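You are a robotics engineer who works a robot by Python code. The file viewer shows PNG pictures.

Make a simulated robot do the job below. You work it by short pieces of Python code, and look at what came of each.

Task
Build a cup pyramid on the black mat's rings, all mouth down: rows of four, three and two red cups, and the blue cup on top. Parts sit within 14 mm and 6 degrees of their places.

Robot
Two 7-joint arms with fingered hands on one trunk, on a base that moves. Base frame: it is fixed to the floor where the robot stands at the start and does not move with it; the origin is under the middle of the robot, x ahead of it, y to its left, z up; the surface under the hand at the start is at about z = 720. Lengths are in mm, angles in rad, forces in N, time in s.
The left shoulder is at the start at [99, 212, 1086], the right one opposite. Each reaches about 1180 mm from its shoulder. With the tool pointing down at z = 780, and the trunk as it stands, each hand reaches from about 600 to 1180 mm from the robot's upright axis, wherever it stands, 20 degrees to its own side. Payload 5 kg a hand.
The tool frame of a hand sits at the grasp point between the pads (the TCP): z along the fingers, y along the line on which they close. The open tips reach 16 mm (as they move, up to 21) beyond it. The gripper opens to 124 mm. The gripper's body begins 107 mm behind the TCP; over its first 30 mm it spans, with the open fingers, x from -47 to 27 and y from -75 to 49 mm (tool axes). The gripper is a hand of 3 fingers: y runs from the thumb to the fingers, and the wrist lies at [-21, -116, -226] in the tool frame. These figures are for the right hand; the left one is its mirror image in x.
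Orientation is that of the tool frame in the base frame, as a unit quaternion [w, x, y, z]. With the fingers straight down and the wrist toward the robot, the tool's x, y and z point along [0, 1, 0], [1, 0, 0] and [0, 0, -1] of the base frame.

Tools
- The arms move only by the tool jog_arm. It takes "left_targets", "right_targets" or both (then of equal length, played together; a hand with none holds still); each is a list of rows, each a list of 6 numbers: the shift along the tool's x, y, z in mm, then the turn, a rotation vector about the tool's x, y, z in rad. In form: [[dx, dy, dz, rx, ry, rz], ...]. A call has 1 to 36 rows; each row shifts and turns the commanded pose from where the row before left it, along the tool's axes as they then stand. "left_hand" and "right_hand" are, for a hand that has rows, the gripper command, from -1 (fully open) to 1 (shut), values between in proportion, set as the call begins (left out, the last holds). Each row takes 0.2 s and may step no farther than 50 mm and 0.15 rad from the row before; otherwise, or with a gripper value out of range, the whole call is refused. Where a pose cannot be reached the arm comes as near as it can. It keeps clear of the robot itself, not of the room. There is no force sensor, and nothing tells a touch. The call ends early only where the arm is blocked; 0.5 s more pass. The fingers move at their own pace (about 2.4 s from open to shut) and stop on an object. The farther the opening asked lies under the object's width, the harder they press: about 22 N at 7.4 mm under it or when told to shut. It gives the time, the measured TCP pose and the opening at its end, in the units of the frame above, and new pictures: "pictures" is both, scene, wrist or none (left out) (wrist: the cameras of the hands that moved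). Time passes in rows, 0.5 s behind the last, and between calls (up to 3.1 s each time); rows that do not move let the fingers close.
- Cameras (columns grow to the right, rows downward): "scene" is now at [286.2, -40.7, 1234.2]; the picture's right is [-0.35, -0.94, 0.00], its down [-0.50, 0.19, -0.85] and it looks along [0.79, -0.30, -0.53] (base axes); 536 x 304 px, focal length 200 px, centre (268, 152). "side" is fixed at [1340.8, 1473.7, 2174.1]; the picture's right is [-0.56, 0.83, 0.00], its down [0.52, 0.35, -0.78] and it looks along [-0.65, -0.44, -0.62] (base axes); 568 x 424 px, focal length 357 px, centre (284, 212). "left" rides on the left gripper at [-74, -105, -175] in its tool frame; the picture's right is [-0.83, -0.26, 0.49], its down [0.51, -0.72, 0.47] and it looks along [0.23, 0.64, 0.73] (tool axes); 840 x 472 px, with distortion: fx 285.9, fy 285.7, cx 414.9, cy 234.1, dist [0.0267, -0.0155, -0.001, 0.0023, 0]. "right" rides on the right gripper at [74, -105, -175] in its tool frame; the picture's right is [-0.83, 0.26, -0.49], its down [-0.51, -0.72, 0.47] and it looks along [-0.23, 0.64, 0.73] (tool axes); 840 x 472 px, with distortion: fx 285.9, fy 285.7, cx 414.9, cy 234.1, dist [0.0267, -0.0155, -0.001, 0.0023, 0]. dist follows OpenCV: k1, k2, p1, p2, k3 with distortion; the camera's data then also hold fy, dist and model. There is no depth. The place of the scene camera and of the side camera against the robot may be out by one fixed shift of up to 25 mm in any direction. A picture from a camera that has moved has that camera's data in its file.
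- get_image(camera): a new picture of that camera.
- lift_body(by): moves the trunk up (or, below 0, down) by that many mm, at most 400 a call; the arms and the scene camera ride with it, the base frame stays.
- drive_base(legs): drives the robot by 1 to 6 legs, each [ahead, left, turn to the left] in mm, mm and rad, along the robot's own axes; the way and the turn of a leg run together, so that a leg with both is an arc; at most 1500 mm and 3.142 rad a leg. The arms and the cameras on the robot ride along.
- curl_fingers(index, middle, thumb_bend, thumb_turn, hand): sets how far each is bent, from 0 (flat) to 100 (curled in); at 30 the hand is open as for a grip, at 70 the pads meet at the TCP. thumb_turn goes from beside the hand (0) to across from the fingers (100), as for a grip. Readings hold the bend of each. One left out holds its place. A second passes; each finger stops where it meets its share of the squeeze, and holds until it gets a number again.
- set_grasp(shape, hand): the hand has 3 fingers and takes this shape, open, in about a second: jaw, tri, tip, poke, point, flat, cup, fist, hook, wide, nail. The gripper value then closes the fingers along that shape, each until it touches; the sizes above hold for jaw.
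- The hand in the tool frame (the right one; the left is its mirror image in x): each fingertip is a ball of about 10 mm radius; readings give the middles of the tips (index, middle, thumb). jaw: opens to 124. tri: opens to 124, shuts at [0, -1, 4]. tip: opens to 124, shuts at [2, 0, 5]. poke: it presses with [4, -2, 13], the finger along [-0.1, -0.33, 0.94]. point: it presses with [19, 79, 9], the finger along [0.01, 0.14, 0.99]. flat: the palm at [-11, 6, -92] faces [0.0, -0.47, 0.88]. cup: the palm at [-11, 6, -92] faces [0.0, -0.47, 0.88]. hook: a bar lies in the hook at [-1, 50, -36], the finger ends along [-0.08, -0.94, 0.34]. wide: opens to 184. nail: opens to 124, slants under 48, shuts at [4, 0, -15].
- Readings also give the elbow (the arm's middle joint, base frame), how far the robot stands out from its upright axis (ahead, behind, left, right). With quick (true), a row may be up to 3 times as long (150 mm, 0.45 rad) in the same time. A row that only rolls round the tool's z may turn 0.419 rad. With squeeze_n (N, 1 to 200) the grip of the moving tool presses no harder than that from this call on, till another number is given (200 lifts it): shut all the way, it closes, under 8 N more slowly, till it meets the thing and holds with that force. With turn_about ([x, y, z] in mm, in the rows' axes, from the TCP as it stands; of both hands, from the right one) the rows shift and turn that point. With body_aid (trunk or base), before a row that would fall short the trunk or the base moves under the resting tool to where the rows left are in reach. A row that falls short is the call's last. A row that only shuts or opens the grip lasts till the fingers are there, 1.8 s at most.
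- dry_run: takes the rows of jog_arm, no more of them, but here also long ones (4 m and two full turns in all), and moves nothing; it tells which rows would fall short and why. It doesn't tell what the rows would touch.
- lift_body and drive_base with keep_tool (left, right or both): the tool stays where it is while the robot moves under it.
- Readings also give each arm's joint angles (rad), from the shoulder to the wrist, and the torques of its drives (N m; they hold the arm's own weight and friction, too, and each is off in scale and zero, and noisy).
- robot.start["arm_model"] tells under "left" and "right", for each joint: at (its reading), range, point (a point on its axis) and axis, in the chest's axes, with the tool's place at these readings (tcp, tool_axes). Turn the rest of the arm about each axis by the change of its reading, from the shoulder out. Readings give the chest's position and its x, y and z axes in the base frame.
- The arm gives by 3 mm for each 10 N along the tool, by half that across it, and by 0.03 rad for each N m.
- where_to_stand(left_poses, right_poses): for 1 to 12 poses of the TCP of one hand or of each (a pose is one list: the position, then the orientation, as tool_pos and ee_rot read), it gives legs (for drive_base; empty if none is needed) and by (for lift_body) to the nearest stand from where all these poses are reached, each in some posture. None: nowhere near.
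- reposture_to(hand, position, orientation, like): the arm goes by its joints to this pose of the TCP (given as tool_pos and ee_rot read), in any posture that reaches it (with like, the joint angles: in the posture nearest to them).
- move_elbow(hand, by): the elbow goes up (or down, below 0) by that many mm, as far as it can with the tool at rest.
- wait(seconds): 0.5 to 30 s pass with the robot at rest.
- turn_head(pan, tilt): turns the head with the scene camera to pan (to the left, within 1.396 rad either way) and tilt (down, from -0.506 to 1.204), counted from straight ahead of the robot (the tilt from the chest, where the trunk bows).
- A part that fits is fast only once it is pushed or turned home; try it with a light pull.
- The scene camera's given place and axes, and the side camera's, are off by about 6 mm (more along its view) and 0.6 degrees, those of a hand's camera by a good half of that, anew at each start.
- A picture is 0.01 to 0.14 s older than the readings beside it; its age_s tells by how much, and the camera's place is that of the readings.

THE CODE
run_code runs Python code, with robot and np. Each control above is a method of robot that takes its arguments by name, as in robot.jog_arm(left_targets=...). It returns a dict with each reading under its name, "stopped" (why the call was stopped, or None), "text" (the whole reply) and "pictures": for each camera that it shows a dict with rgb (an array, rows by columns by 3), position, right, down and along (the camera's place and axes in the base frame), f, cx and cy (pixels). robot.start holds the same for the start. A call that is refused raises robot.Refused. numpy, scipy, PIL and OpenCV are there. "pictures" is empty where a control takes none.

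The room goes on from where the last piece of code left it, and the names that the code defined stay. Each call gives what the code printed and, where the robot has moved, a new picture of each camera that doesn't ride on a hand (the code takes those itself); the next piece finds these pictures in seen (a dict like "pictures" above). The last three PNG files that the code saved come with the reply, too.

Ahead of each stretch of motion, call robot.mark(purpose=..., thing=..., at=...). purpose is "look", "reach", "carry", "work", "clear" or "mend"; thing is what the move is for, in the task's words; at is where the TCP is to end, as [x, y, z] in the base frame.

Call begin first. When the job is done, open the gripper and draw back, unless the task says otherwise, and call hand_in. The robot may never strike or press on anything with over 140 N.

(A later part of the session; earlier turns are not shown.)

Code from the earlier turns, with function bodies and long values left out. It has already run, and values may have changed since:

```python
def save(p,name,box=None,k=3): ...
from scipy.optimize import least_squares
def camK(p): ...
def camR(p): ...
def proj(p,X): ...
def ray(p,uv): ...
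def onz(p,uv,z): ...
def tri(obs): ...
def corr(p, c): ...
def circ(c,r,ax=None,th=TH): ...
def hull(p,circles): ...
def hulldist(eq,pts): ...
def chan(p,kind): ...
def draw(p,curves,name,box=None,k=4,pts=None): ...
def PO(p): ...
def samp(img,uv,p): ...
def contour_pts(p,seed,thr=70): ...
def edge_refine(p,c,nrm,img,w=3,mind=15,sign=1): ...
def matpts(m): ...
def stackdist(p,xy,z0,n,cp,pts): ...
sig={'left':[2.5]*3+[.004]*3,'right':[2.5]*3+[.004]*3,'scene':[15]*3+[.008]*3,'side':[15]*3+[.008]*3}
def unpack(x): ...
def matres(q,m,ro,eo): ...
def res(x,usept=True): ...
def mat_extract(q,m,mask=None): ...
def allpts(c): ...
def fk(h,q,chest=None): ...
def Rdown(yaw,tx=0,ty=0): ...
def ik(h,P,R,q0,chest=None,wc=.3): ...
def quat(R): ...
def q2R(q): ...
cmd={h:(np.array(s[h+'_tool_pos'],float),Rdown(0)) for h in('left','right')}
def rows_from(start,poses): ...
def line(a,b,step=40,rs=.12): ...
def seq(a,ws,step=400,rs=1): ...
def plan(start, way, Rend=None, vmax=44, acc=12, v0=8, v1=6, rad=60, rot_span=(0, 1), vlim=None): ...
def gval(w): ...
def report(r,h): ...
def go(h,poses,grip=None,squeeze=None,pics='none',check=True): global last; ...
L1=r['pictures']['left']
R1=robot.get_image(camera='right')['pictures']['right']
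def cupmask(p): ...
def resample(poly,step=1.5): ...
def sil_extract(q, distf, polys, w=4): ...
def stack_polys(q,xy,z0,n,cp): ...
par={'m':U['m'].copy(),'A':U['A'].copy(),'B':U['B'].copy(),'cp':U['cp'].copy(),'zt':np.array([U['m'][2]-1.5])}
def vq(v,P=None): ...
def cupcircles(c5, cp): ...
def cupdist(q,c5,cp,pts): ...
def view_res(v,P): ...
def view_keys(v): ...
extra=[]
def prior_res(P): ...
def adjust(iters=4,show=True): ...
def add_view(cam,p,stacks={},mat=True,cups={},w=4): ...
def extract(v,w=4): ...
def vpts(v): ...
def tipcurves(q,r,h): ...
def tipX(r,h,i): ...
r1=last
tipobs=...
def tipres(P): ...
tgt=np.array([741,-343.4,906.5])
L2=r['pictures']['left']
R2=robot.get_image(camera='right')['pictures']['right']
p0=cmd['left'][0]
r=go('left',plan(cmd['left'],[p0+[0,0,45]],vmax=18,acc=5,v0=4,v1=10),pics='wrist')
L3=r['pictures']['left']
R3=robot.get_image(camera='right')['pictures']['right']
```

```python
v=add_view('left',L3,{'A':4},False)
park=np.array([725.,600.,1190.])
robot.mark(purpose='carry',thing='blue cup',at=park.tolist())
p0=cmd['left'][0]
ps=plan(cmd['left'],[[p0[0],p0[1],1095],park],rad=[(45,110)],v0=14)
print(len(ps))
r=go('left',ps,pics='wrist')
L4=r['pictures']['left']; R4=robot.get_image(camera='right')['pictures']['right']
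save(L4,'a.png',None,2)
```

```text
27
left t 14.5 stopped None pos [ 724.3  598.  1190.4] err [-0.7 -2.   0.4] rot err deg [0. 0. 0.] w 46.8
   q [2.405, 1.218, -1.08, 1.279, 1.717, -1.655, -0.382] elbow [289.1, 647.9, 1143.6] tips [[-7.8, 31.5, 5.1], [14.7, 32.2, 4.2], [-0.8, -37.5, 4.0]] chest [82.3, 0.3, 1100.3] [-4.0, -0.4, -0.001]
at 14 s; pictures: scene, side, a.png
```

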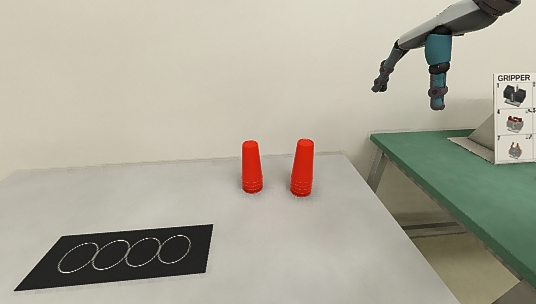

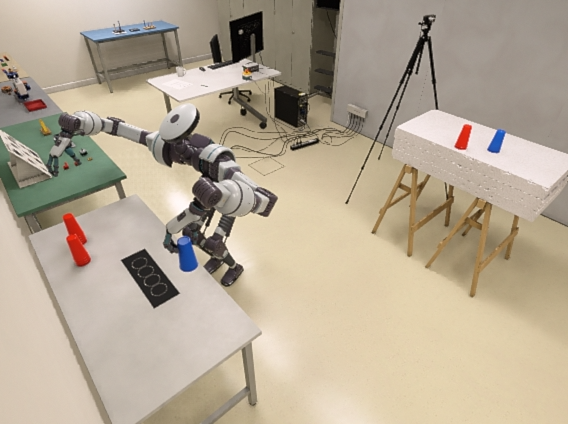

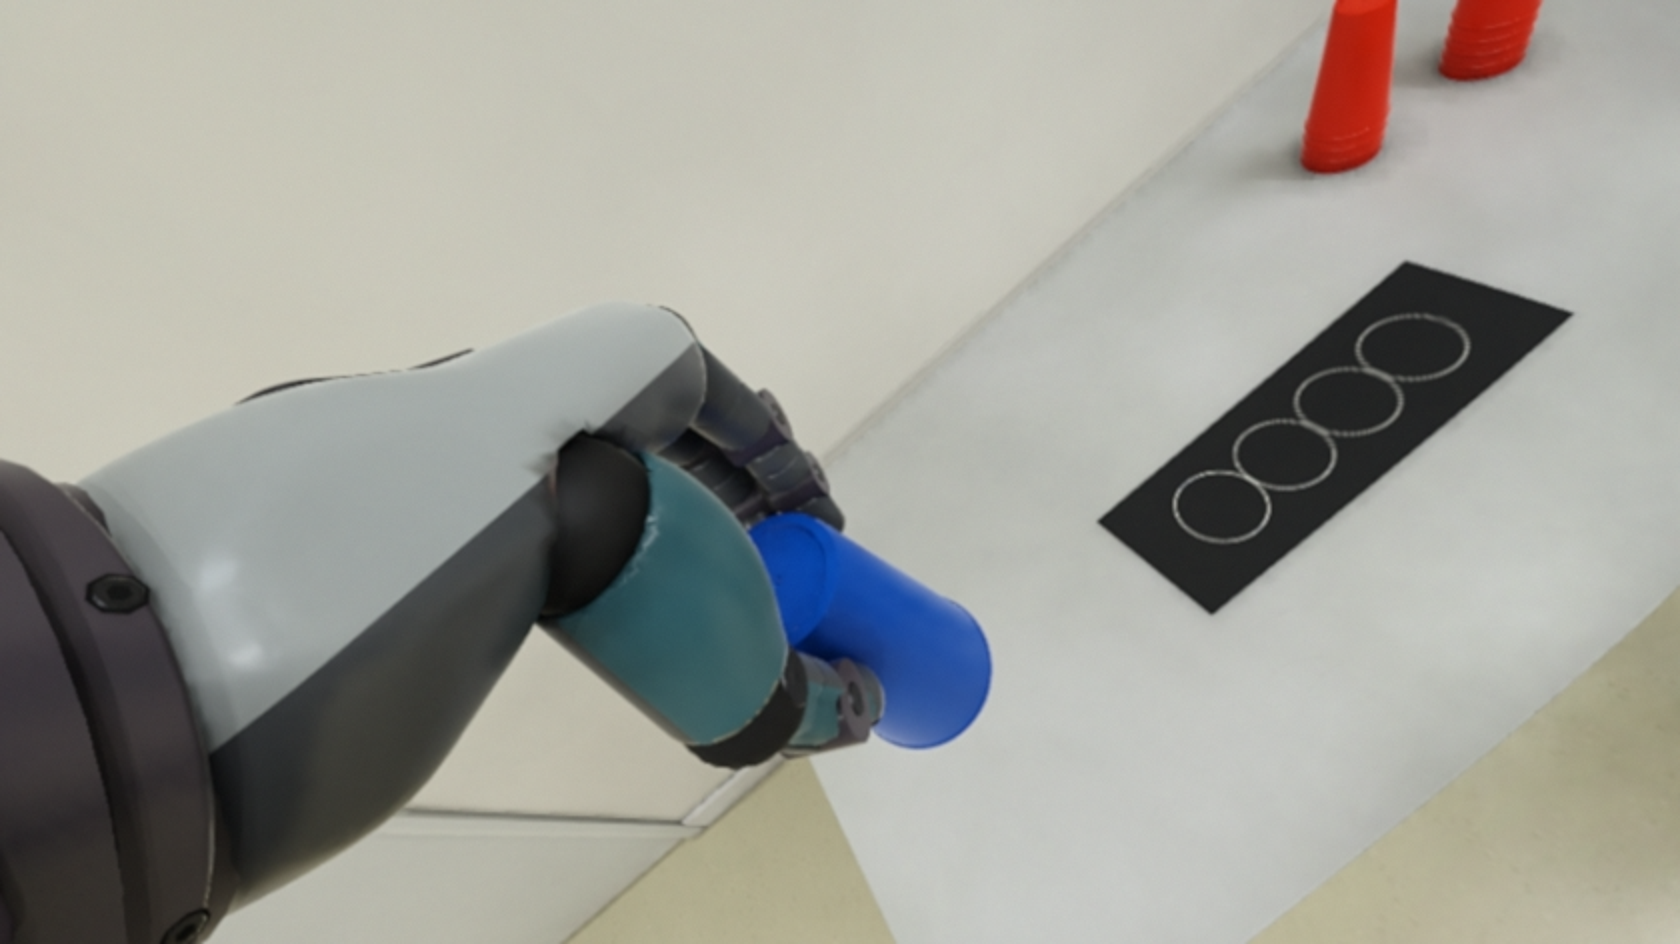

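```python
v=add_view('left',L4,{'A':4},True); adjust(2,False); extract(v,3); adjust(3)
v=add_view('right',R4,{'A':4,'B':5},True,w=3); adjust(2)
q0=np.array(last['right_joint angles'])
RR=Rdown(0)
for z in (985,):
  for qq in ([1.7,.8,-.6,1.8,1.05,-1.65,.7],[1.9,.77,-.85,1.8,1.05,-1.65,.7]):
    q1,e,mg=ik('right',np.array([821,-182,z]),RR,np.array(qq),wc=.1); print(q1,e,mg)
    for t in np.linspace(0,1,9):
        P,Rr,pts=fk('right',q0+(q1-q0)*t); print('  ',P.round(),Rr[:,2],pts[3].round())
```

```text
m [690.86 192.99 725.03  15.43  79.06  38.82 419.23 139.43] +- [1.26 0.8  1.45 0.08 0.16 0.12 0.59 0.31]
A [ 821.42 -185.39] +- [1.3  0.69]
B [ 743.49 -341.63] +- [1.28 0.66]
cp [132.05  25.1   36.17  37.98  15.47] +- [0.59 0.08 0.13 0.11 0.19]
zt [724.13] +- [1.52]
c_left [ 1.35 -2.04 -0.69 -0.08  0.11 -0.45] +- [0.69 0.66 1.6  0.06 0.06 0.06]
c_right [ 4.97  5.17 -0.29  0.19  0.21  0.02] +- [0.79 0.96 1.58 0.13 0.1  0.1 ]
c_scene [ 4.17 15.92  3.47  0.05  0.02  0.25] +- [1.97 2.83 1.85 0.24 0.15 0.11]
c_side [ 5.53  1.7  -6.45 -0.18  0.45 -0.03] +- [8.7  9.99 8.58 0.3  0.24 0.28]
med res [0.12 0.11 0.15 0.12 0.13 0.1  0.09 0.13]
m [690.56 192.86 725.06  15.44  79.06  38.82 419.46 139.49] +- [1.24 0.77 1.41 0.08 0.16 0.12 0.58 0.3 ]
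A [ 821.07 -185.55] +- [1.26 0.65]
B [ 743.06 -341.6 ] +- [1.23 0.61]
cp [132.18  25.1   36.16  37.97  15.42] +- [0.55 0.07 0.12 0.1  0.18]
zt [724.31] +- [1.48]
c_left [ 1.43 -1.95 -0.98 -0.07  0.13 -0.44] +- [0.67 0.63 1.57 0.06 0.06 0.06]
c_right [ 5.21  5.09 -0.07  0.2   0.17 -0.03] +- [0.74 0.88 1.53 0.11 0.08 0.08]
c_scene [ 4.63 16.14  3.34  0.06 -0.    0.25] +- [1.95 2.81 1.83 0.23 0.15 0.11]
c_side [ 5.64  1.64 -6.77 -0.18  0.45 -0.03] +- [8.7  9.99 8.58 0.3  0.24 0.28]
med res [0.12 0.11 0.15 0.12 0.14 0.1  0.09 0.13 0.16]
[ 1.91  0.73 -0.9   1.83  0.93 -1.67  0.83] 0.0014470514037299856 0.3323908136228222
   [ 591. -487. 1087.] [-0. -0. -1.] [ 130. -691. 1105.]
   [ 605. -505. 1050.] [-0.01  0.08 -1.  ] [ 139. -690. 1054.]
   [ 629. -503. 1013.] [-0.02  0.15 -0.99] [ 163. -682. 1009.]
   [ 660. -480.  981.] [-0.03  0.2  -0.98] [ 201. -667.  972.]
   [ 697. -439.  958.] [-0.05  0.22 -0.97] [ 249. -646.  946.]
   [ 735. -384.  948.] [-0.06  0.22 -0.97] [ 303. -620.  936.]
   [ 770. -319.  950.] [-0.07  0.18 -0.98] [ 361. -588.  941.]
   [ 799. -250.  963.] [-0.05  0.1  -0.99] [ 416. -551.  963.]
   [ 821. -182.  985.] [-0. -0. -1.] [ 465. -510.  999.]
[ 1.97  0.76 -0.99  1.83  0.98 -1.62  0.87] 0.00031691475104826927 0.3851676156844088
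   [ 591. -487. 1087.] [-0. -0. -1.] [ 130. -691. 1105.]
   [ 606. -503. 1050.] [-0.01  0.08 -1.  ] [ 139. -690. 1056.]
   [ 631. -498. 1014.] [-0.02  0.16 -0.99] [ 163. -682. 1013.]
   [ 663. -473.  983.] [-0.04  0.21 -0.98] [ 201. -669.  978.]
   [ 699. -431.  961.] [-0.05  0.23 -0.97] [ 249. -649.  956.]
   [ 736. -375.  951.] [-0.07  0.23 -0.97] [ 304. -624.  949.]
   [ 770. -311.  953.] [-0.07  0.19 -0.98] [ 360. -594.  958.]
   [ 799. -245.  965.] [-0.05  0.11 -0.99] [ 414. -560.  983.]
   [ 821. -182.  985.] [-0. -0. -1.] [ 461. -522. 1023.]
at 14 s; pictures: none, as the robot has not moved
```

```python
Pn=np.array([821,-182,1040.])
q1,e,mg=ik('right',Pn,RR,np.array([2.0,.77,-.95,1.8,1.05,-1.65,.8]),wc=.1); print(q1,e,mg, min(fk('right',q0+(q1-q0)*t)[0][2] for t in np.linspace(0,1,21)))
robot.mark(purpose='reach',thing='red cup',at=[822.,-182.,875.])
r=robot.reposture_to(hand='right',position=Pn.tolist(),orientation=[float(x) for x in quat(RR)],like=q1.tolist())
cmd['right']=(Pn,RR); last=r; report(r,'right'); report(r,'left')
R5=robot.get_image(camera='right')['pictures']['right']
save(R5,'a.png',None,2)
```

```text
[ 2.1   0.76 -1.04  1.79  1.06 -1.64  0.87] 0.0011631235731825072 0.3622162824938999 981.2796638408776
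right t 19.9 stopped None pos [ 819.9 -181.2 1040.7] err [-1.1  0.8  0.7] rot err deg [ 0.32  0.16 -0.24] w 123.8
   q [2.108, 0.763, -1.047, 1.787, 1.068, -1.642, 0.873] elbow [465.1, -522.3, 1069.3] tips [[8.4, 71.0, 4.2], [-16.8, 72.6, 5.2], [0.1, -72.3, 1.6]] chest [83.3, 0.2, 1096.7] [-4.0, -0.4, -0.001]
left t 19.9 stopped None pos [ 724.4  597.8 1190.2] err [-0.6 -2.2  0.2] rot err deg [ 0.06 -0.1   0.  ] w 46.8
   q [2.428, 1.216, -1.101, 1.276, 1.721, -1.655, -0.382] elbow [285.9, 649.3, 1145.0] tips [[-7.8, 31.5, 5.1], [14.7, 32.2, 4.2], [-0.8, -37.5, 4.0]] chest [83.3, 0.2, 1096.7] [-4.0, -0.4, -0.001]
at 20 s; pictures: scene, side, a.png
```

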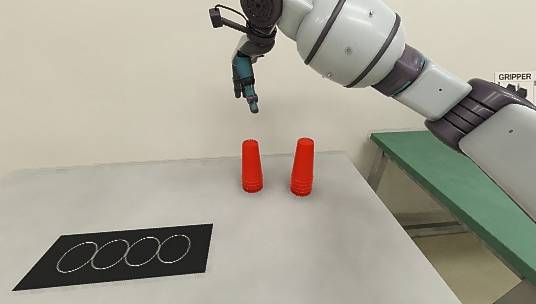

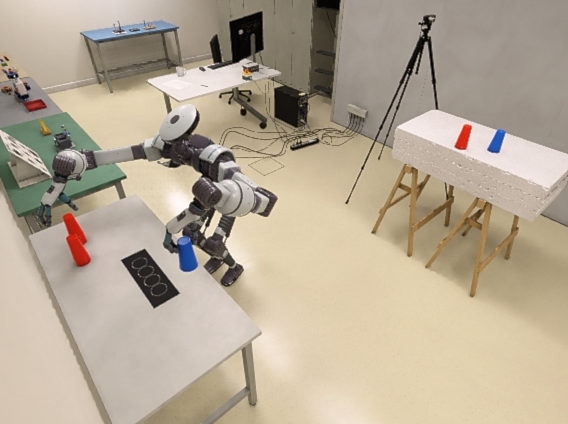

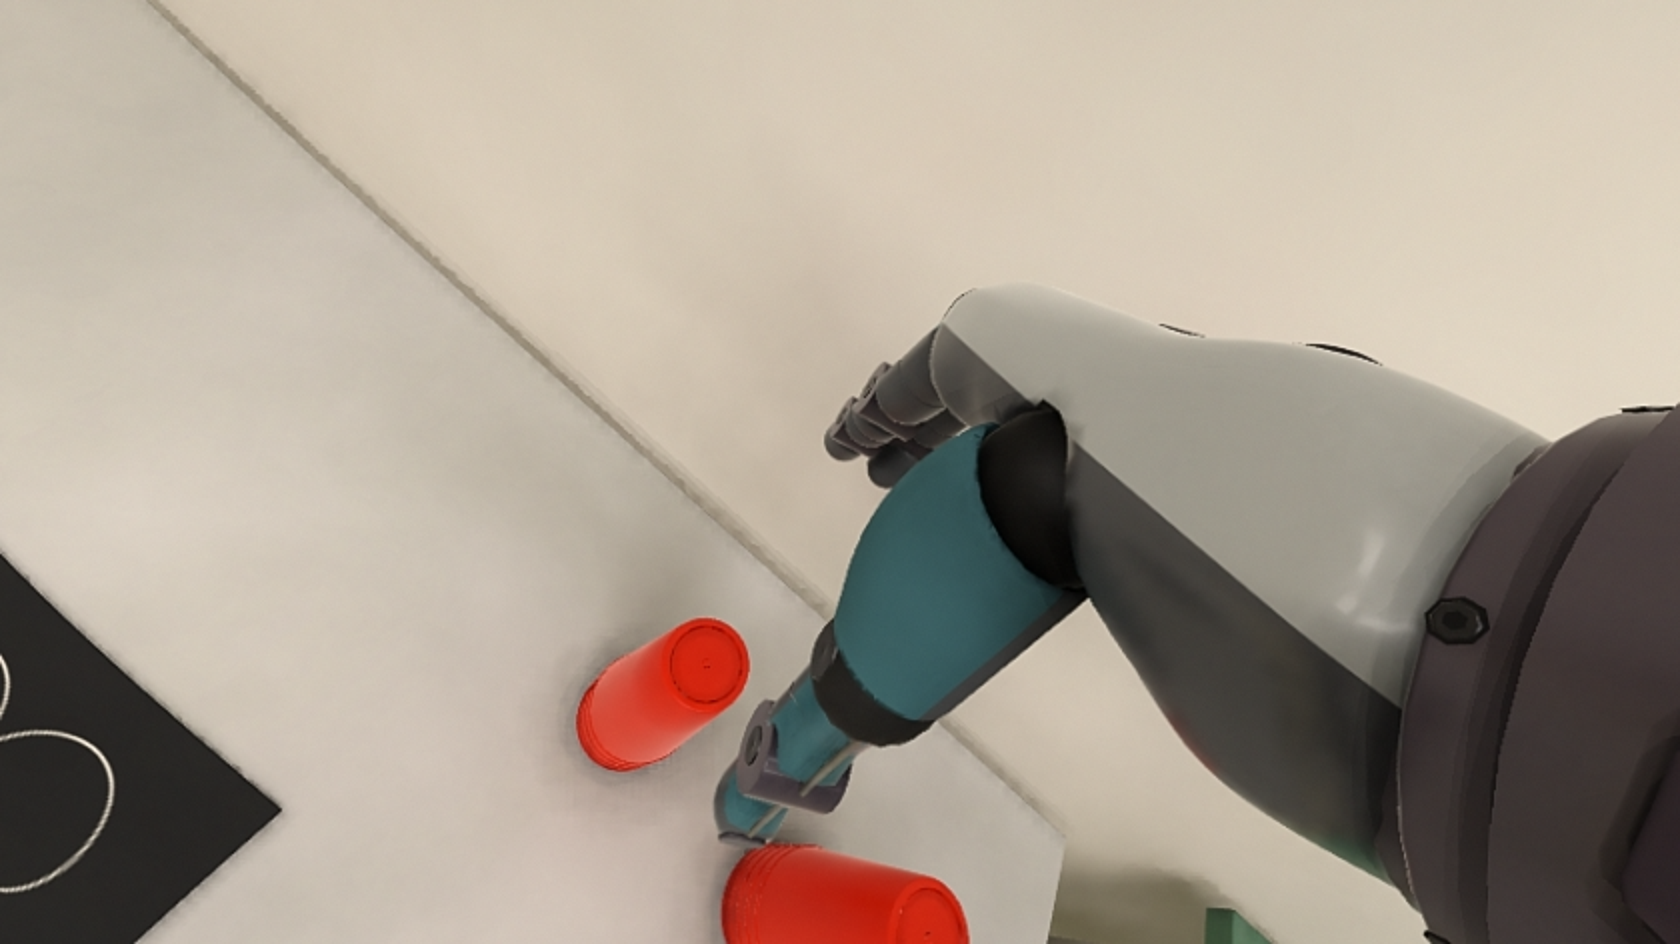

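```python
v=add_view('right',R5,{'A':4,'B':5},True); adjust(2,False); extract(v,3); adjust(2)
GD=28.
def grasp_pos(k,n,off=(-3.5,-1.0)):
    top=par['zt'][0]+(n-1)*par['cp'][4]+par['cp'][0]
    return np.array([*par[k],top-GD])-RR[:,0]*off[0]-RR[:,1]*off[1]
tgt=grasp_pos('A',4); print(tgt)
robot.mark(purpose='reach',thing='red cup',at=tgt.tolist())
r=go('right',plan(cmd['right'],[tgt+[0,0,70],tgt],rad=[(40,25)],vmax=35,acc=8),gval(82),pics='wrist')
R6=r['pictures']['right']
r=go('right',[cmd['right']],grip=1.0,squeeze=8,pics='wrist',check=False)
R7=r['pictures']['right']
save(R6,'a.png',(240,150,560,450),3); save(R7,'b.png',(240,150,560,450),3)
```

```text
m [690.82 193.07 724.7   15.42  79.09  38.8  419.68 139.64] +- [1.17 0.7  1.35 0.08 0.15 0.11 0.55 0.28]
A [ 821.5  -185.35] +- [1.18 0.6 ]
B [ 743.28 -341.55] +- [1.17 0.6 ]
cp [132.21  25.12  36.14  37.99  15.44] +- [0.52 0.07 0.12 0.09 0.16]
zt [723.95] +- [1.4]
c_left [ 1.32 -1.93 -0.72 -0.08  0.12 -0.44] +- [0.65 0.62 1.52 0.06 0.06 0.06]
c_right [ 5.22  5.3  -0.28  0.21  0.19 -0.03] +- [0.69 0.74 1.49 0.08 0.07 0.07]
c_scene [ 4.49 16.56  3.41  0.09 -0.01  0.25] +- [1.9  2.8  1.81 0.23 0.15 0.1 ]
c_side [ 6.09  1.71 -7.65 -0.18  0.44 -0.04] +- [8.69 9.99 8.56 0.3  0.24 0.28]
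med res [0.14 0.11 0.14 0.12 0.14 0.1  0.09 0.14 0.14 0.16]
[ 822.5  -181.85  874.48]
right t 22.0 stopped None pos [ 823.  -181.5  874.9] err [0.5  0.35 0.42] rot err deg [ 0.32  0.32 -0.24] w 81.4
   q [1.883, 0.819, -1.126, 1.861, 0.895, -1.447, 0.942] elbow [436.3, -542.3, 990.7] tips [[8.1, 50.3, 5.5], [-14.6, 51.3, 4.8], [0.8, -52.3, 3.6]] chest [82.7, -0.5, 1100.4] [-4.0, -0.4, -0.001]
right t 23.9 stopped None pos [ 822.9 -181.4  875.2] err [0.4  0.45 0.72] rot err deg [ 0.32  0.16 -0.24] w 50.3
   q [1.883, 0.819, -1.126, 1.861, 0.895, -1.447, 0.942] elbow [436.3, -542.3, 990.7] tips [[7.7, 33.4, 5.2], [-15.8, 33.4, 4.8], [0.2, -37.8, 2.4]] chest [82.6, -0.5, 1100.4] [-4.0, -0.4, -0.001]
at 24 s; pictures: scene, side, a.png, b.png
```

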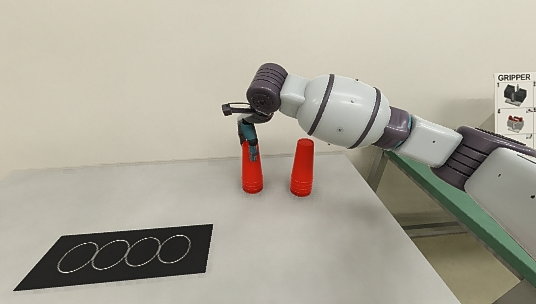

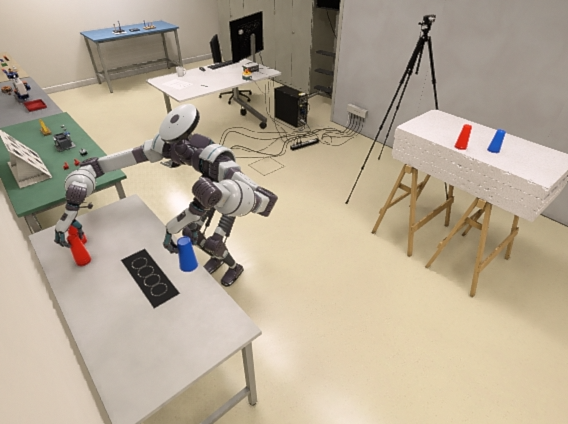

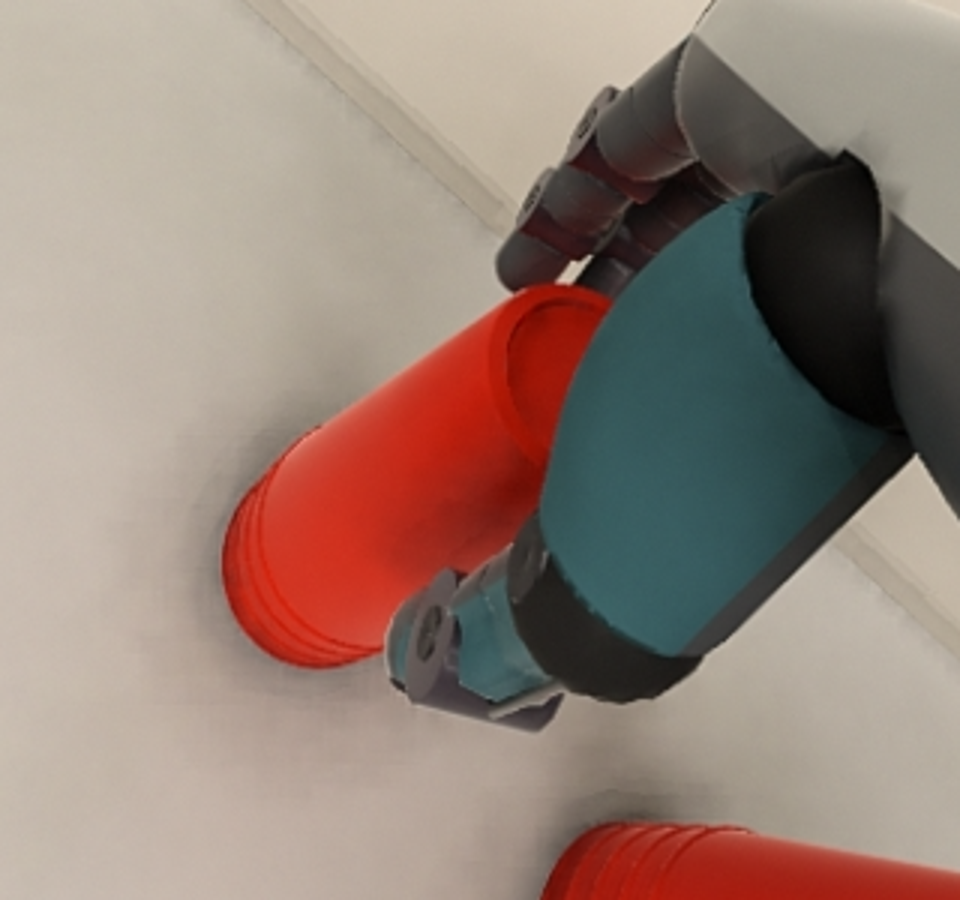

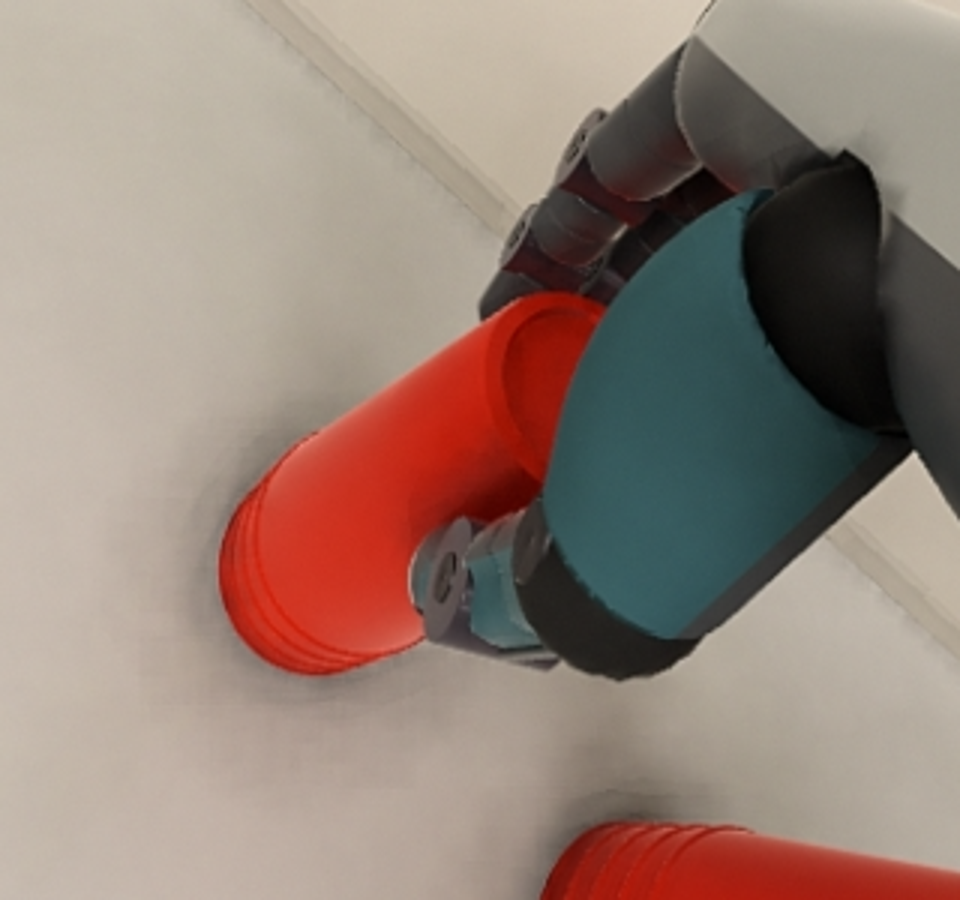

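```python
v6=add_view('right',R6,{'A':4,'B':5},True); adjust(2,False); extract(v6,3); adjust(2,False)
par['A1']=par['A'].copy()
v7=add_view('right',R7,{'A1':4,'B':5},True); adjust(2,False); extract(v7,3); adjust(2)
print(par['A1']-par['A'], par['v%d'%v6['id']],par['v%d'%v7['id']])
rings=matpts(par['m'])[0]; print(rings)
HC=par['cp'][0]
off=np.r_[par['A1'],0]-np.r_[cmd['right'][0][:2],0]; print('cup - cmd',off)
hang=cmd['right'][0][2]-(par['zt'][0]+3*par['cp'][4]); print(hang)
place=rings[3]-off+[0,0,hang]
p0=cmd['right'][0]
robot.mark(purpose='carry',thing='red cup',at=place.tolist())
ps=plan(cmd['right'],[p0+[0,0,185],[place[0],place[1],place[2]+130],place+[0,0,25]],rad=[(50,80),(120,80)],v0=4,acc=9)
print(len(ps))
r=go('right',ps,pics='both')
R8=r['pictures']['right']; S8=r['pictures']['scene']
save(R8,'a.png',None,2)
```

```text
m [690.65 193.04 724.38  15.41  79.12  38.81 419.92 139.73] +- [1.13 0.66 1.32 0.07 0.15 0.11 0.53 0.28]
A [ 821.35 -185.44] +- [1.14 0.56]
B [ 743.07 -341.66] +- [1.13 0.58]
cp [132.26  25.11  36.18  37.97  15.48] +- [0.49 0.06 0.1  0.08 0.16]
zt [723.72] +- [1.35]
c_left [ 1.45 -1.89 -0.81 -0.08  0.12 -0.44] +- [0.63 0.61 1.5  0.06 0.06 0.06]
c_right [ 5.46  4.89 -0.25  0.16  0.16 -0.08] +- [0.65 0.65 1.46 0.06 0.06 0.06]
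c_scene [ 4.75 16.85  3.26  0.1  -0.02  0.24] +- [1.87 2.78 1.81 0.23 0.15 0.1 ]
c_side [ 6.52  1.72 -8.11 -0.18  0.44 -0.05] +- [8.68 9.99 8.55 0.3  0.24 0.28]
A1 [ 818.85 -185.24] +- [1.18 0.66]
med res [0.14 0.11 0.14 0.13 0.14 0.1  0.09 0.14 0.14 0.16 0.1  0.09]
[-2.5  0.2] [ 0.39 -0.3  -0.19  0.   -0.   -0.  ] [ 0.04 -0.32 -0.1  -0.   -0.   -0.  ]
[[659.12  78.62 724.38]
 [680.14 154.9  724.38]
 [701.16 231.18 724.38]
 [722.18 307.45 724.38]]
cup - cmd [-3.65 -3.39  0.  ]
104.33466120901437
21
right t 28.6 stopped None pos [725.  310.  853.1] err [-0.83 -0.84 -0.61] rot err deg [ 0.08 -0.41  0.32] w 48.9
   q [2.182, -0.047, -1.562, 1.531, 0.899, -1.58, 1.567] elbow [576.8, -151.5, 1075.0] tips [[9.2, 32.8, 4.4], [-16.2, 33.6, 4.6], [0.2, -37.8, 2.4]] chest [82.9, 0.4, 1095.3] [-4.0, -0.4, -0.001]
at 29 s; pictures: scene, side, a.png
```

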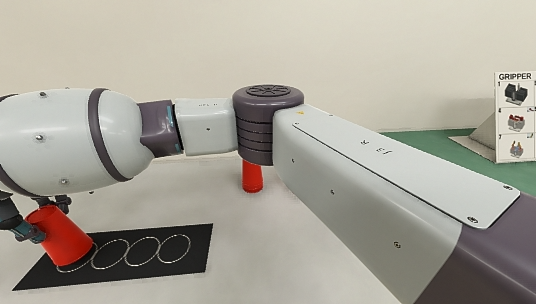

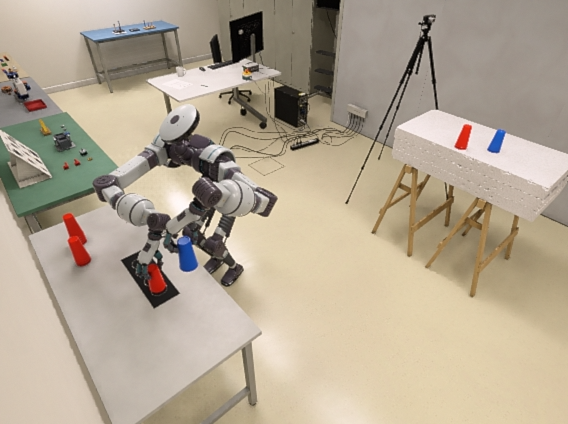

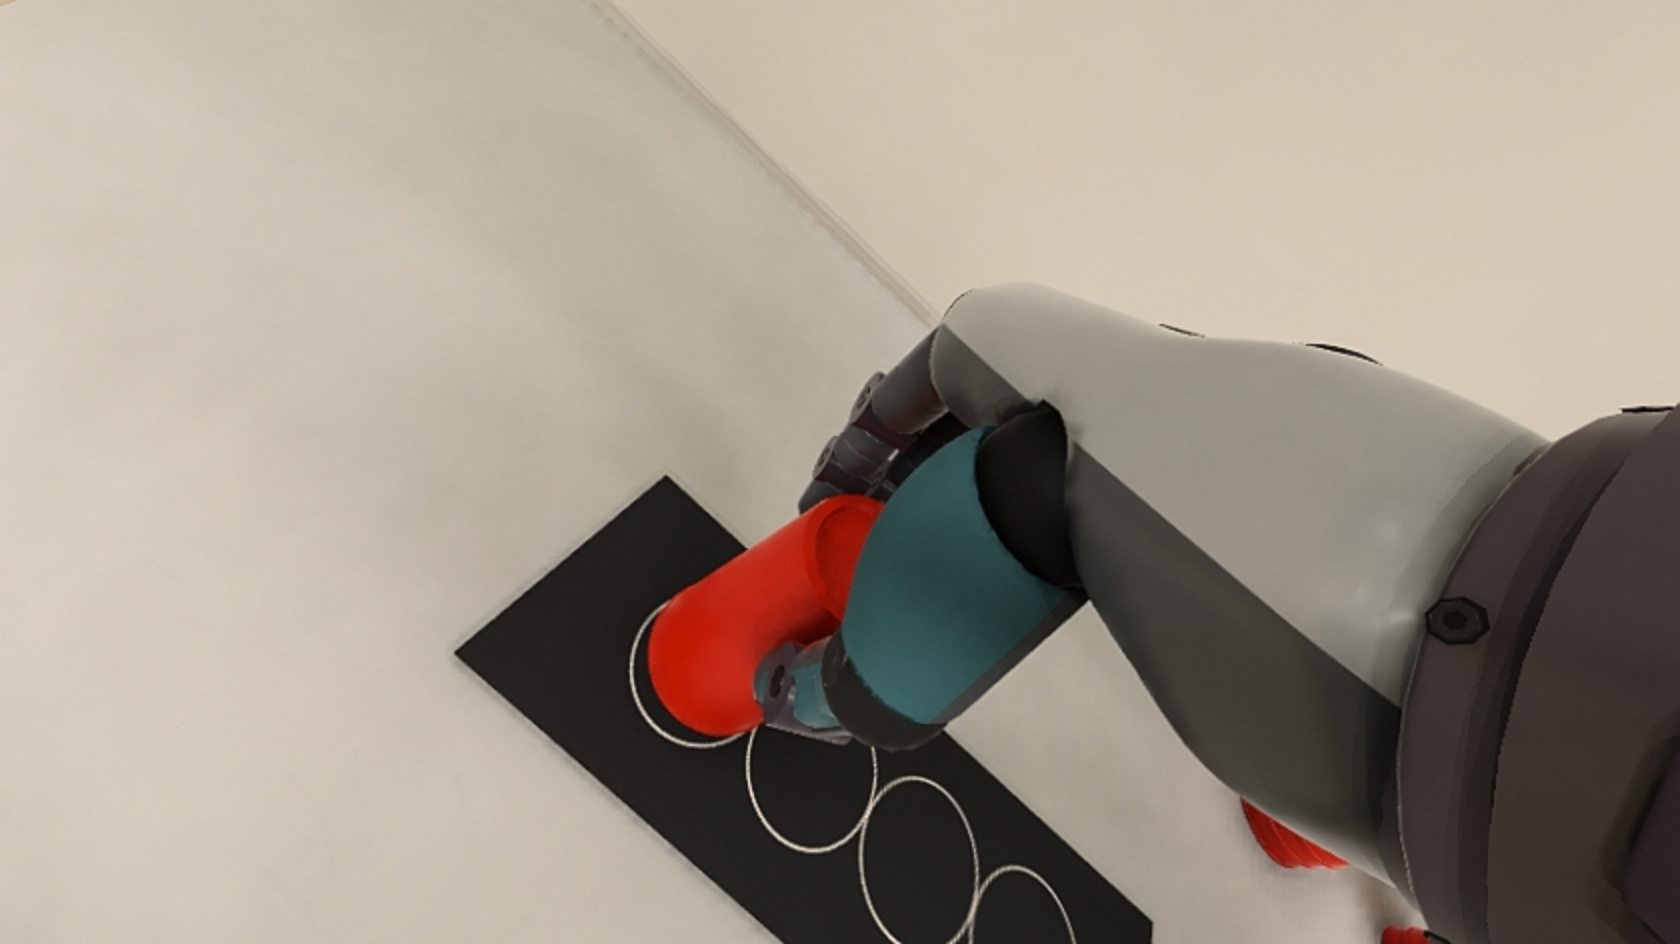

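```python
def sil_extract(q,distf,polys,w=4):
    cs=[];ns=[]
    for poly in polys:
        c,n=resample(poly); ok=distf(c)>-.3; cs.append(c[ok]); ns.append(n[ok])
    c=np.vstack(cs);n=np.vstack(ns); h,wd=q['rgb'].shape[:2]
    ok=(c[:,0]>8)&(c[:,0]<wd-9)&(c[:,1]>8)&(c[:,1]<h-9); c,n=c[ok],n[ok]
    cm=cupmask(q).astype(float); Y=chan(q,'Y'); sat=chan(q,'sat')
    ins=samp(cm,c-(w+1)*n,q)>.9; o=c+(w+1)*n
    light=ins&(samp(sat,o,q)<45)&(samp(Y,o,q)>125)&(samp(Y,o+2*n,q)>125)
    # black mat behind the edge
    dark=ins&(samp(Y,o,q)<50)&(samp(sat,o,q)<22)&(samp(Y,o+2*n,q)<50)
    if dark.any():
        X=onz(q,o,par['m'][2]); _,_,u,nn=matpts(par['m']); d=X-par['m'][:3]
        dark&=(abs(d@u)<205)&(abs(d@nn)<66)
        mx=np.max([samp(chan(q,'G'),c+t*n,q) for t in np.arange(0,w+1.1,.5)],axis=0); dark&=mx<75
    return np.vstack([edge_refine(q,c[light],n[light],Y,w,14),edge_refine(q,c[dark],n[dark],Y,w,9,-1)])
def fit_cup(qs,c0,sg,ws=(4,2.5,2.5)):
    c=np.array(c0,float); cp=par['cp']
    for w in ws:
        pts=[sil_extract(q,lambda x:cupdist(q,c,cp,x),[hull(q,cc)[0] for cc in cupcircles(c,cp)],w if q['f']>250 and 'dist' in q else min(w,2.5)) for q in qs]
        f=lambda c:np.concatenate([cupdist(q,c,cp,p)/.7 for q,p in zip(qs,pts) if len(p)]+[(c-c0)/sg])
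        so=least_squares(f,c,loss='cauchy',x_scale=[1,1,1,.01,.01]); c=so.x
    return c,np.sqrt(np.diag(np.linalg.inv(so.jac.T@so.jac))),pts
def cupc(q,c): return [hull(q,cc)[0] for cc in cupcircles(c,par['cp'])]+[proj(q,cupcircles(c,par['cp'])[0][0])]
def crop_at(q,X,hw,hh=None):
    u,v=proj(q,X)[0]; hh=hh or hw; return (u-hw,v-hh,u+hw,v+hh)
def pcup(c,sd=None): return 'mouth %s lean deg %s'%(c[:3],np.degrees(c[3:]))+('' if sd is None else ' +- %s %s'%(sd[:3],np.degrees(sd[3:])))
L8=robot.get_image(camera='left')['pictures']['left']
v8=add_view('right',R8,{},True); vs=add_view('scene',S8,{},True); vl=add_view('left',L8,{},True)
adjust(2,False); extract(v8,3); adjust(2)
c0=np.r_[cmd['right'][0]+off-[0,0,hang],0,0]; print(c0)
for qs in([vq(v8)],[vq(v8),vq(vs),vq(vl)]):
    c,sd,pts=fit_cup(qs,c0,np.array([3,3,2,.03,.03])); print(pcup(c,sd),[len(p) for p in pts])
print(matpts(par['m'])[0])
q=vq(v8); draw(q,cupc(q,c)+[proj(q,circ(x,par['m'][5])) for x in matpts(par['m'])[0]],'a.png',(280,220,480,400),5,np.vstack([pts[0],vpts(v8)]))
q=vq(vs); draw(q,cupc(q,c),'b.png',crop_at(q,c[:3]+[0,0,60],60),7,pts[1])
q=vq(vl); draw(q,cupc(q,c),'c.png',crop_at(q,c[:3]+[0,0,60],70),7,pts[2])
```

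```text
m [690.98 193.32 724.19  15.42  79.13  38.81 420.17 139.88] +- [1.09 0.6  1.23 0.06 0.12 0.08 0.42 0.22]
A [ 821.58 -185.4 ] +- [1.11 0.56]
B [ 743.16 -341.63] +- [1.11 0.58]
cp [132.3   25.12  36.19  37.98  15.49] +- [0.48 0.06 0.1  0.08 0.15]
zt [723.46] +- [1.27]
c_left [ 1.36 -1.87 -0.7  -0.05  0.13 -0.44] +- [0.62 0.61 1.48 0.05 0.05 0.05]
c_right [ 5.3   4.82 -0.18  0.14  0.18 -0.05] +- [0.64 0.64 1.44 0.06 0.06 0.05]
c_scene [ 4.51 16.77  3.36  0.07  0.    0.27] +- [1.6  2.46 1.73 0.21 0.13 0.09]
c_side [ 6.71  1.92 -9.2  -0.18  0.45 -0.04] +- [8.64 9.96 8.48 0.3  0.24 0.28]
A1 [ 819.08 -185.22] +- [1.15 0.66]
med res [0.16 0.11 0.14 0.13 0.14 0.1  0.1  0.15 0.14 0.15 0.1  0.08 0.16 0.18 0.1 ]
[722.18 307.45 749.38   0.     0.  ]
mouth [723.36 307.3  749.62] lean deg [-0.14 -0.54] +- [0.47 0.33 1.37] [1.46 0.83] [92]
mouth [723.83 306.96 748.06] lean deg [-0.41 -0.24] +- [0.19 0.16 0.38] [0.28 0.19] [91, 69, 20]
[[659.42  78.9  724.19]
 [680.46 155.18 724.19]
 [701.5  231.46 724.19]
 [722.53 307.75 724.19]]
at 29 s; pictures: a.png, b.png, c.png
```

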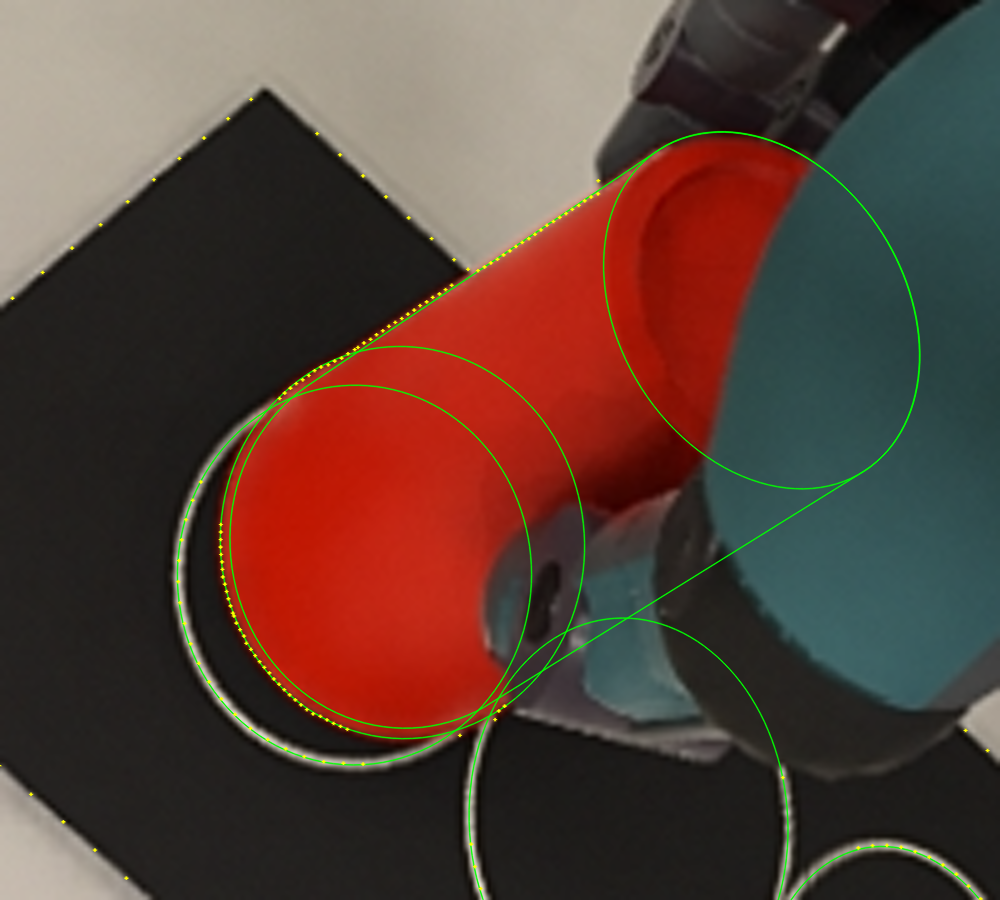

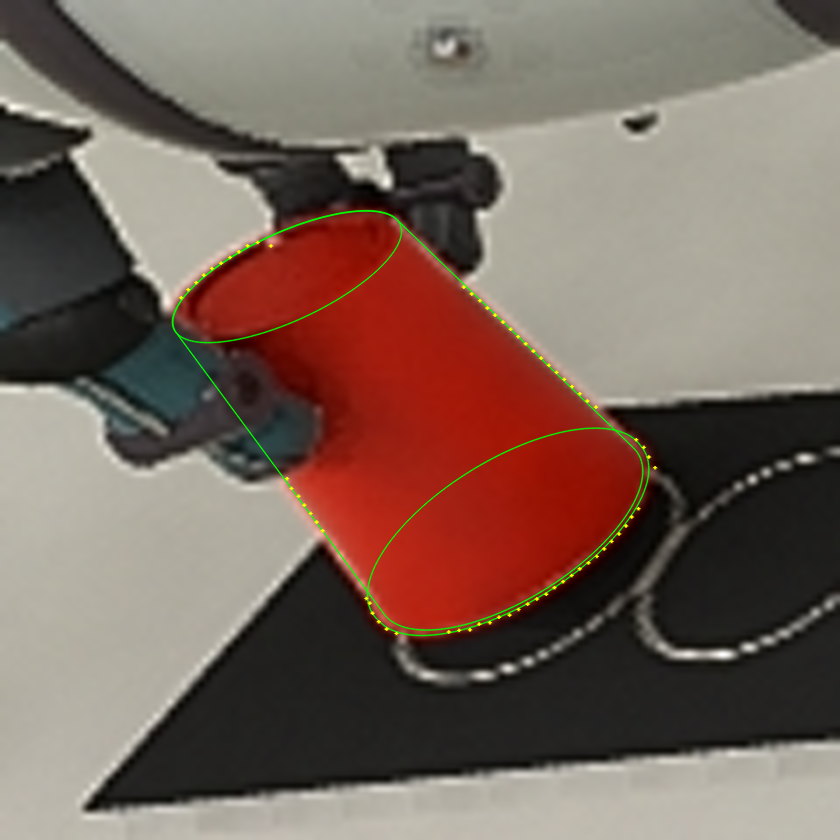

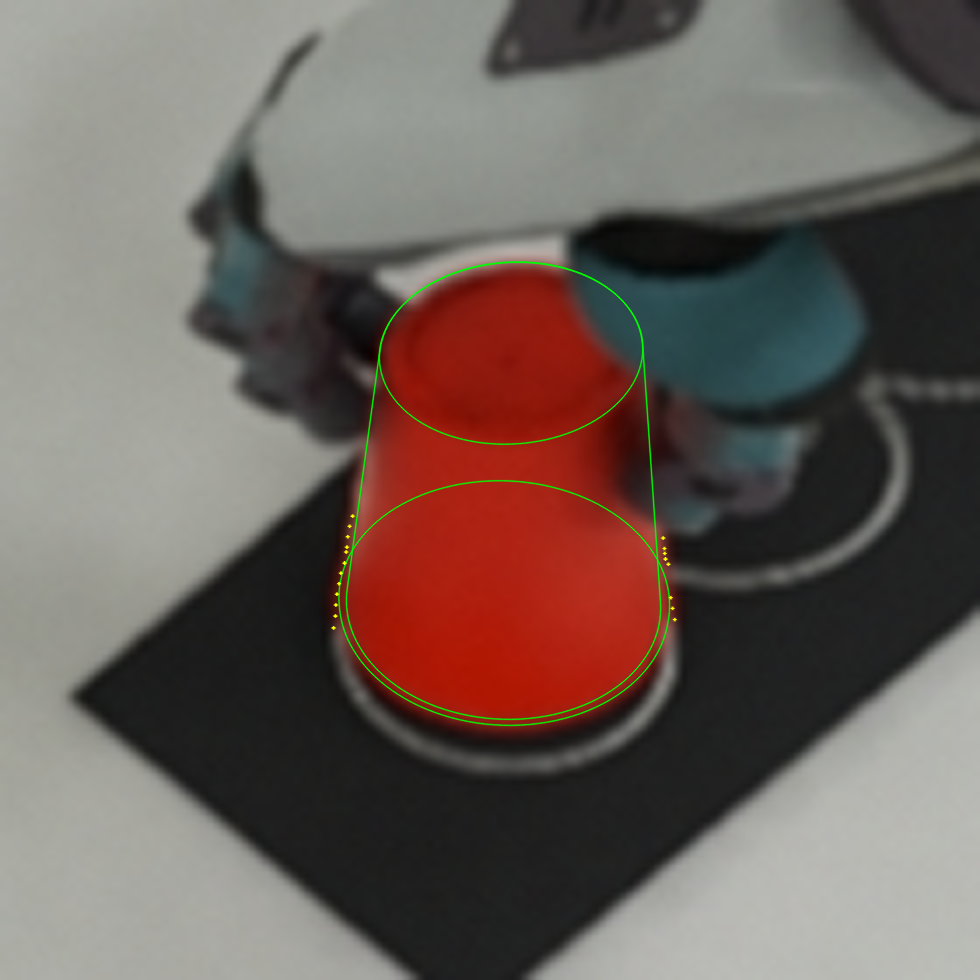

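```python
PIT=81.
def slot(row,i):
    _,_,u,n=matpts(par['m']); k=4-row
    return np.array(par['m'][:3])+u*PIT*(i-(k-1)/2)+[0,0,row*par['cp'][0]]
def set_down(mouth,target,h='right',pics='wrist'):
    d=target-mouth; p=cmd[h][0]; tgt=p+d
    robot.mark(purpose='carry',thing='red cup' if h=='right' else 'blue cup',at=tgt.tolist())
    print('shift',d)
    way=[p+[d[0],d[1],d[2]*.4],tgt]
    return go(h,plan(cmd[h],way,rad=[(6,6)],vmax=9,acc=2.5,v0=5,v1=2),pics=pics)
def release(h='right'):
    robot.mark(purpose='clear',thing='red cup' if h=='right' else 'blue cup',at=(cmd[h][0]+[0,0,70]).tolist())
    return go(h,[cmd[h]],grip=gval(82),pics='wrist',check=False)
r=set_down(np.array([723.7,307.0,748.7]),slot(0,3))
Ra=r['pictures']['right']
va=add_view('right',Ra,{},True,w=3); adjust(2,False)
c,sd,pts=fit_cup([vq(va)],np.r_[slot(0,3),0,0],np.array([3,3,2,.02,.02])); print(pcup(c,sd),slot(0,3))
r=release(); Rb=r['pictures']['right']
c,sd,pts=fit_cup([corr(Rb,par['c_right']+par['v%d'%va['id']])],np.r_[slot(0,3),0,0],np.array([3,3,2,.02,.02])); print(pcup(c,sd))
save(Ra,'a.png',(260,200,480,420),4); save(Rb,'b.png',(260,200,480,420),4)
```

```text
shift [ -0.42   3.45 -24.51]
right t 30.0 stopped None pos [726.1 315.2 830.3] err [0.69 0.91 1.1 ] rot err deg [ 0.   -0.49  0.16] w 48.9
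   q [2.154, -0.058, -1.587, 1.515, 0.873, -1.557, 1.58] elbow [571.4, -150.8, 1064.7] tips [[9.2, 32.8, 4.4], [-16.2, 33.6, 4.6], [0.1, -35.8, 3.4]] chest [82.4, 0.6, 1098.9] [-4.0, -0.4, -0.001]
mouth [725.69 311.66 724.81] lean deg [-0.45 -0.27] +- [0.89 0.28 2.11] [1.17 0.63] [723.48 310.42 724.34]
right t 31.5 stopped None pos [724.8 315.9 829.3] err [-0.61  1.61  0.1 ] rot err deg [ 0.   -0.32  0.32] w 80.2
   q [2.154, -0.058, -1.587, 1.515, 0.873, -1.557, 1.58] elbow [571.4, -150.8, 1064.7] tips [[9.7, 50.4, 4.7], [-15.8, 51.0, 4.7], [0.1, -52.8, 3.4]] chest [82.5, -0.4, 1098.4] [-4.0, -0.4, -0.001]
mouth [725.59 313.57 726.28] lean deg [-0.08 -0.32] +- [1.21 0.32 3.32] [0.83 0.44]
at 32 s; pictures: scene, side, a.png, b.png
```

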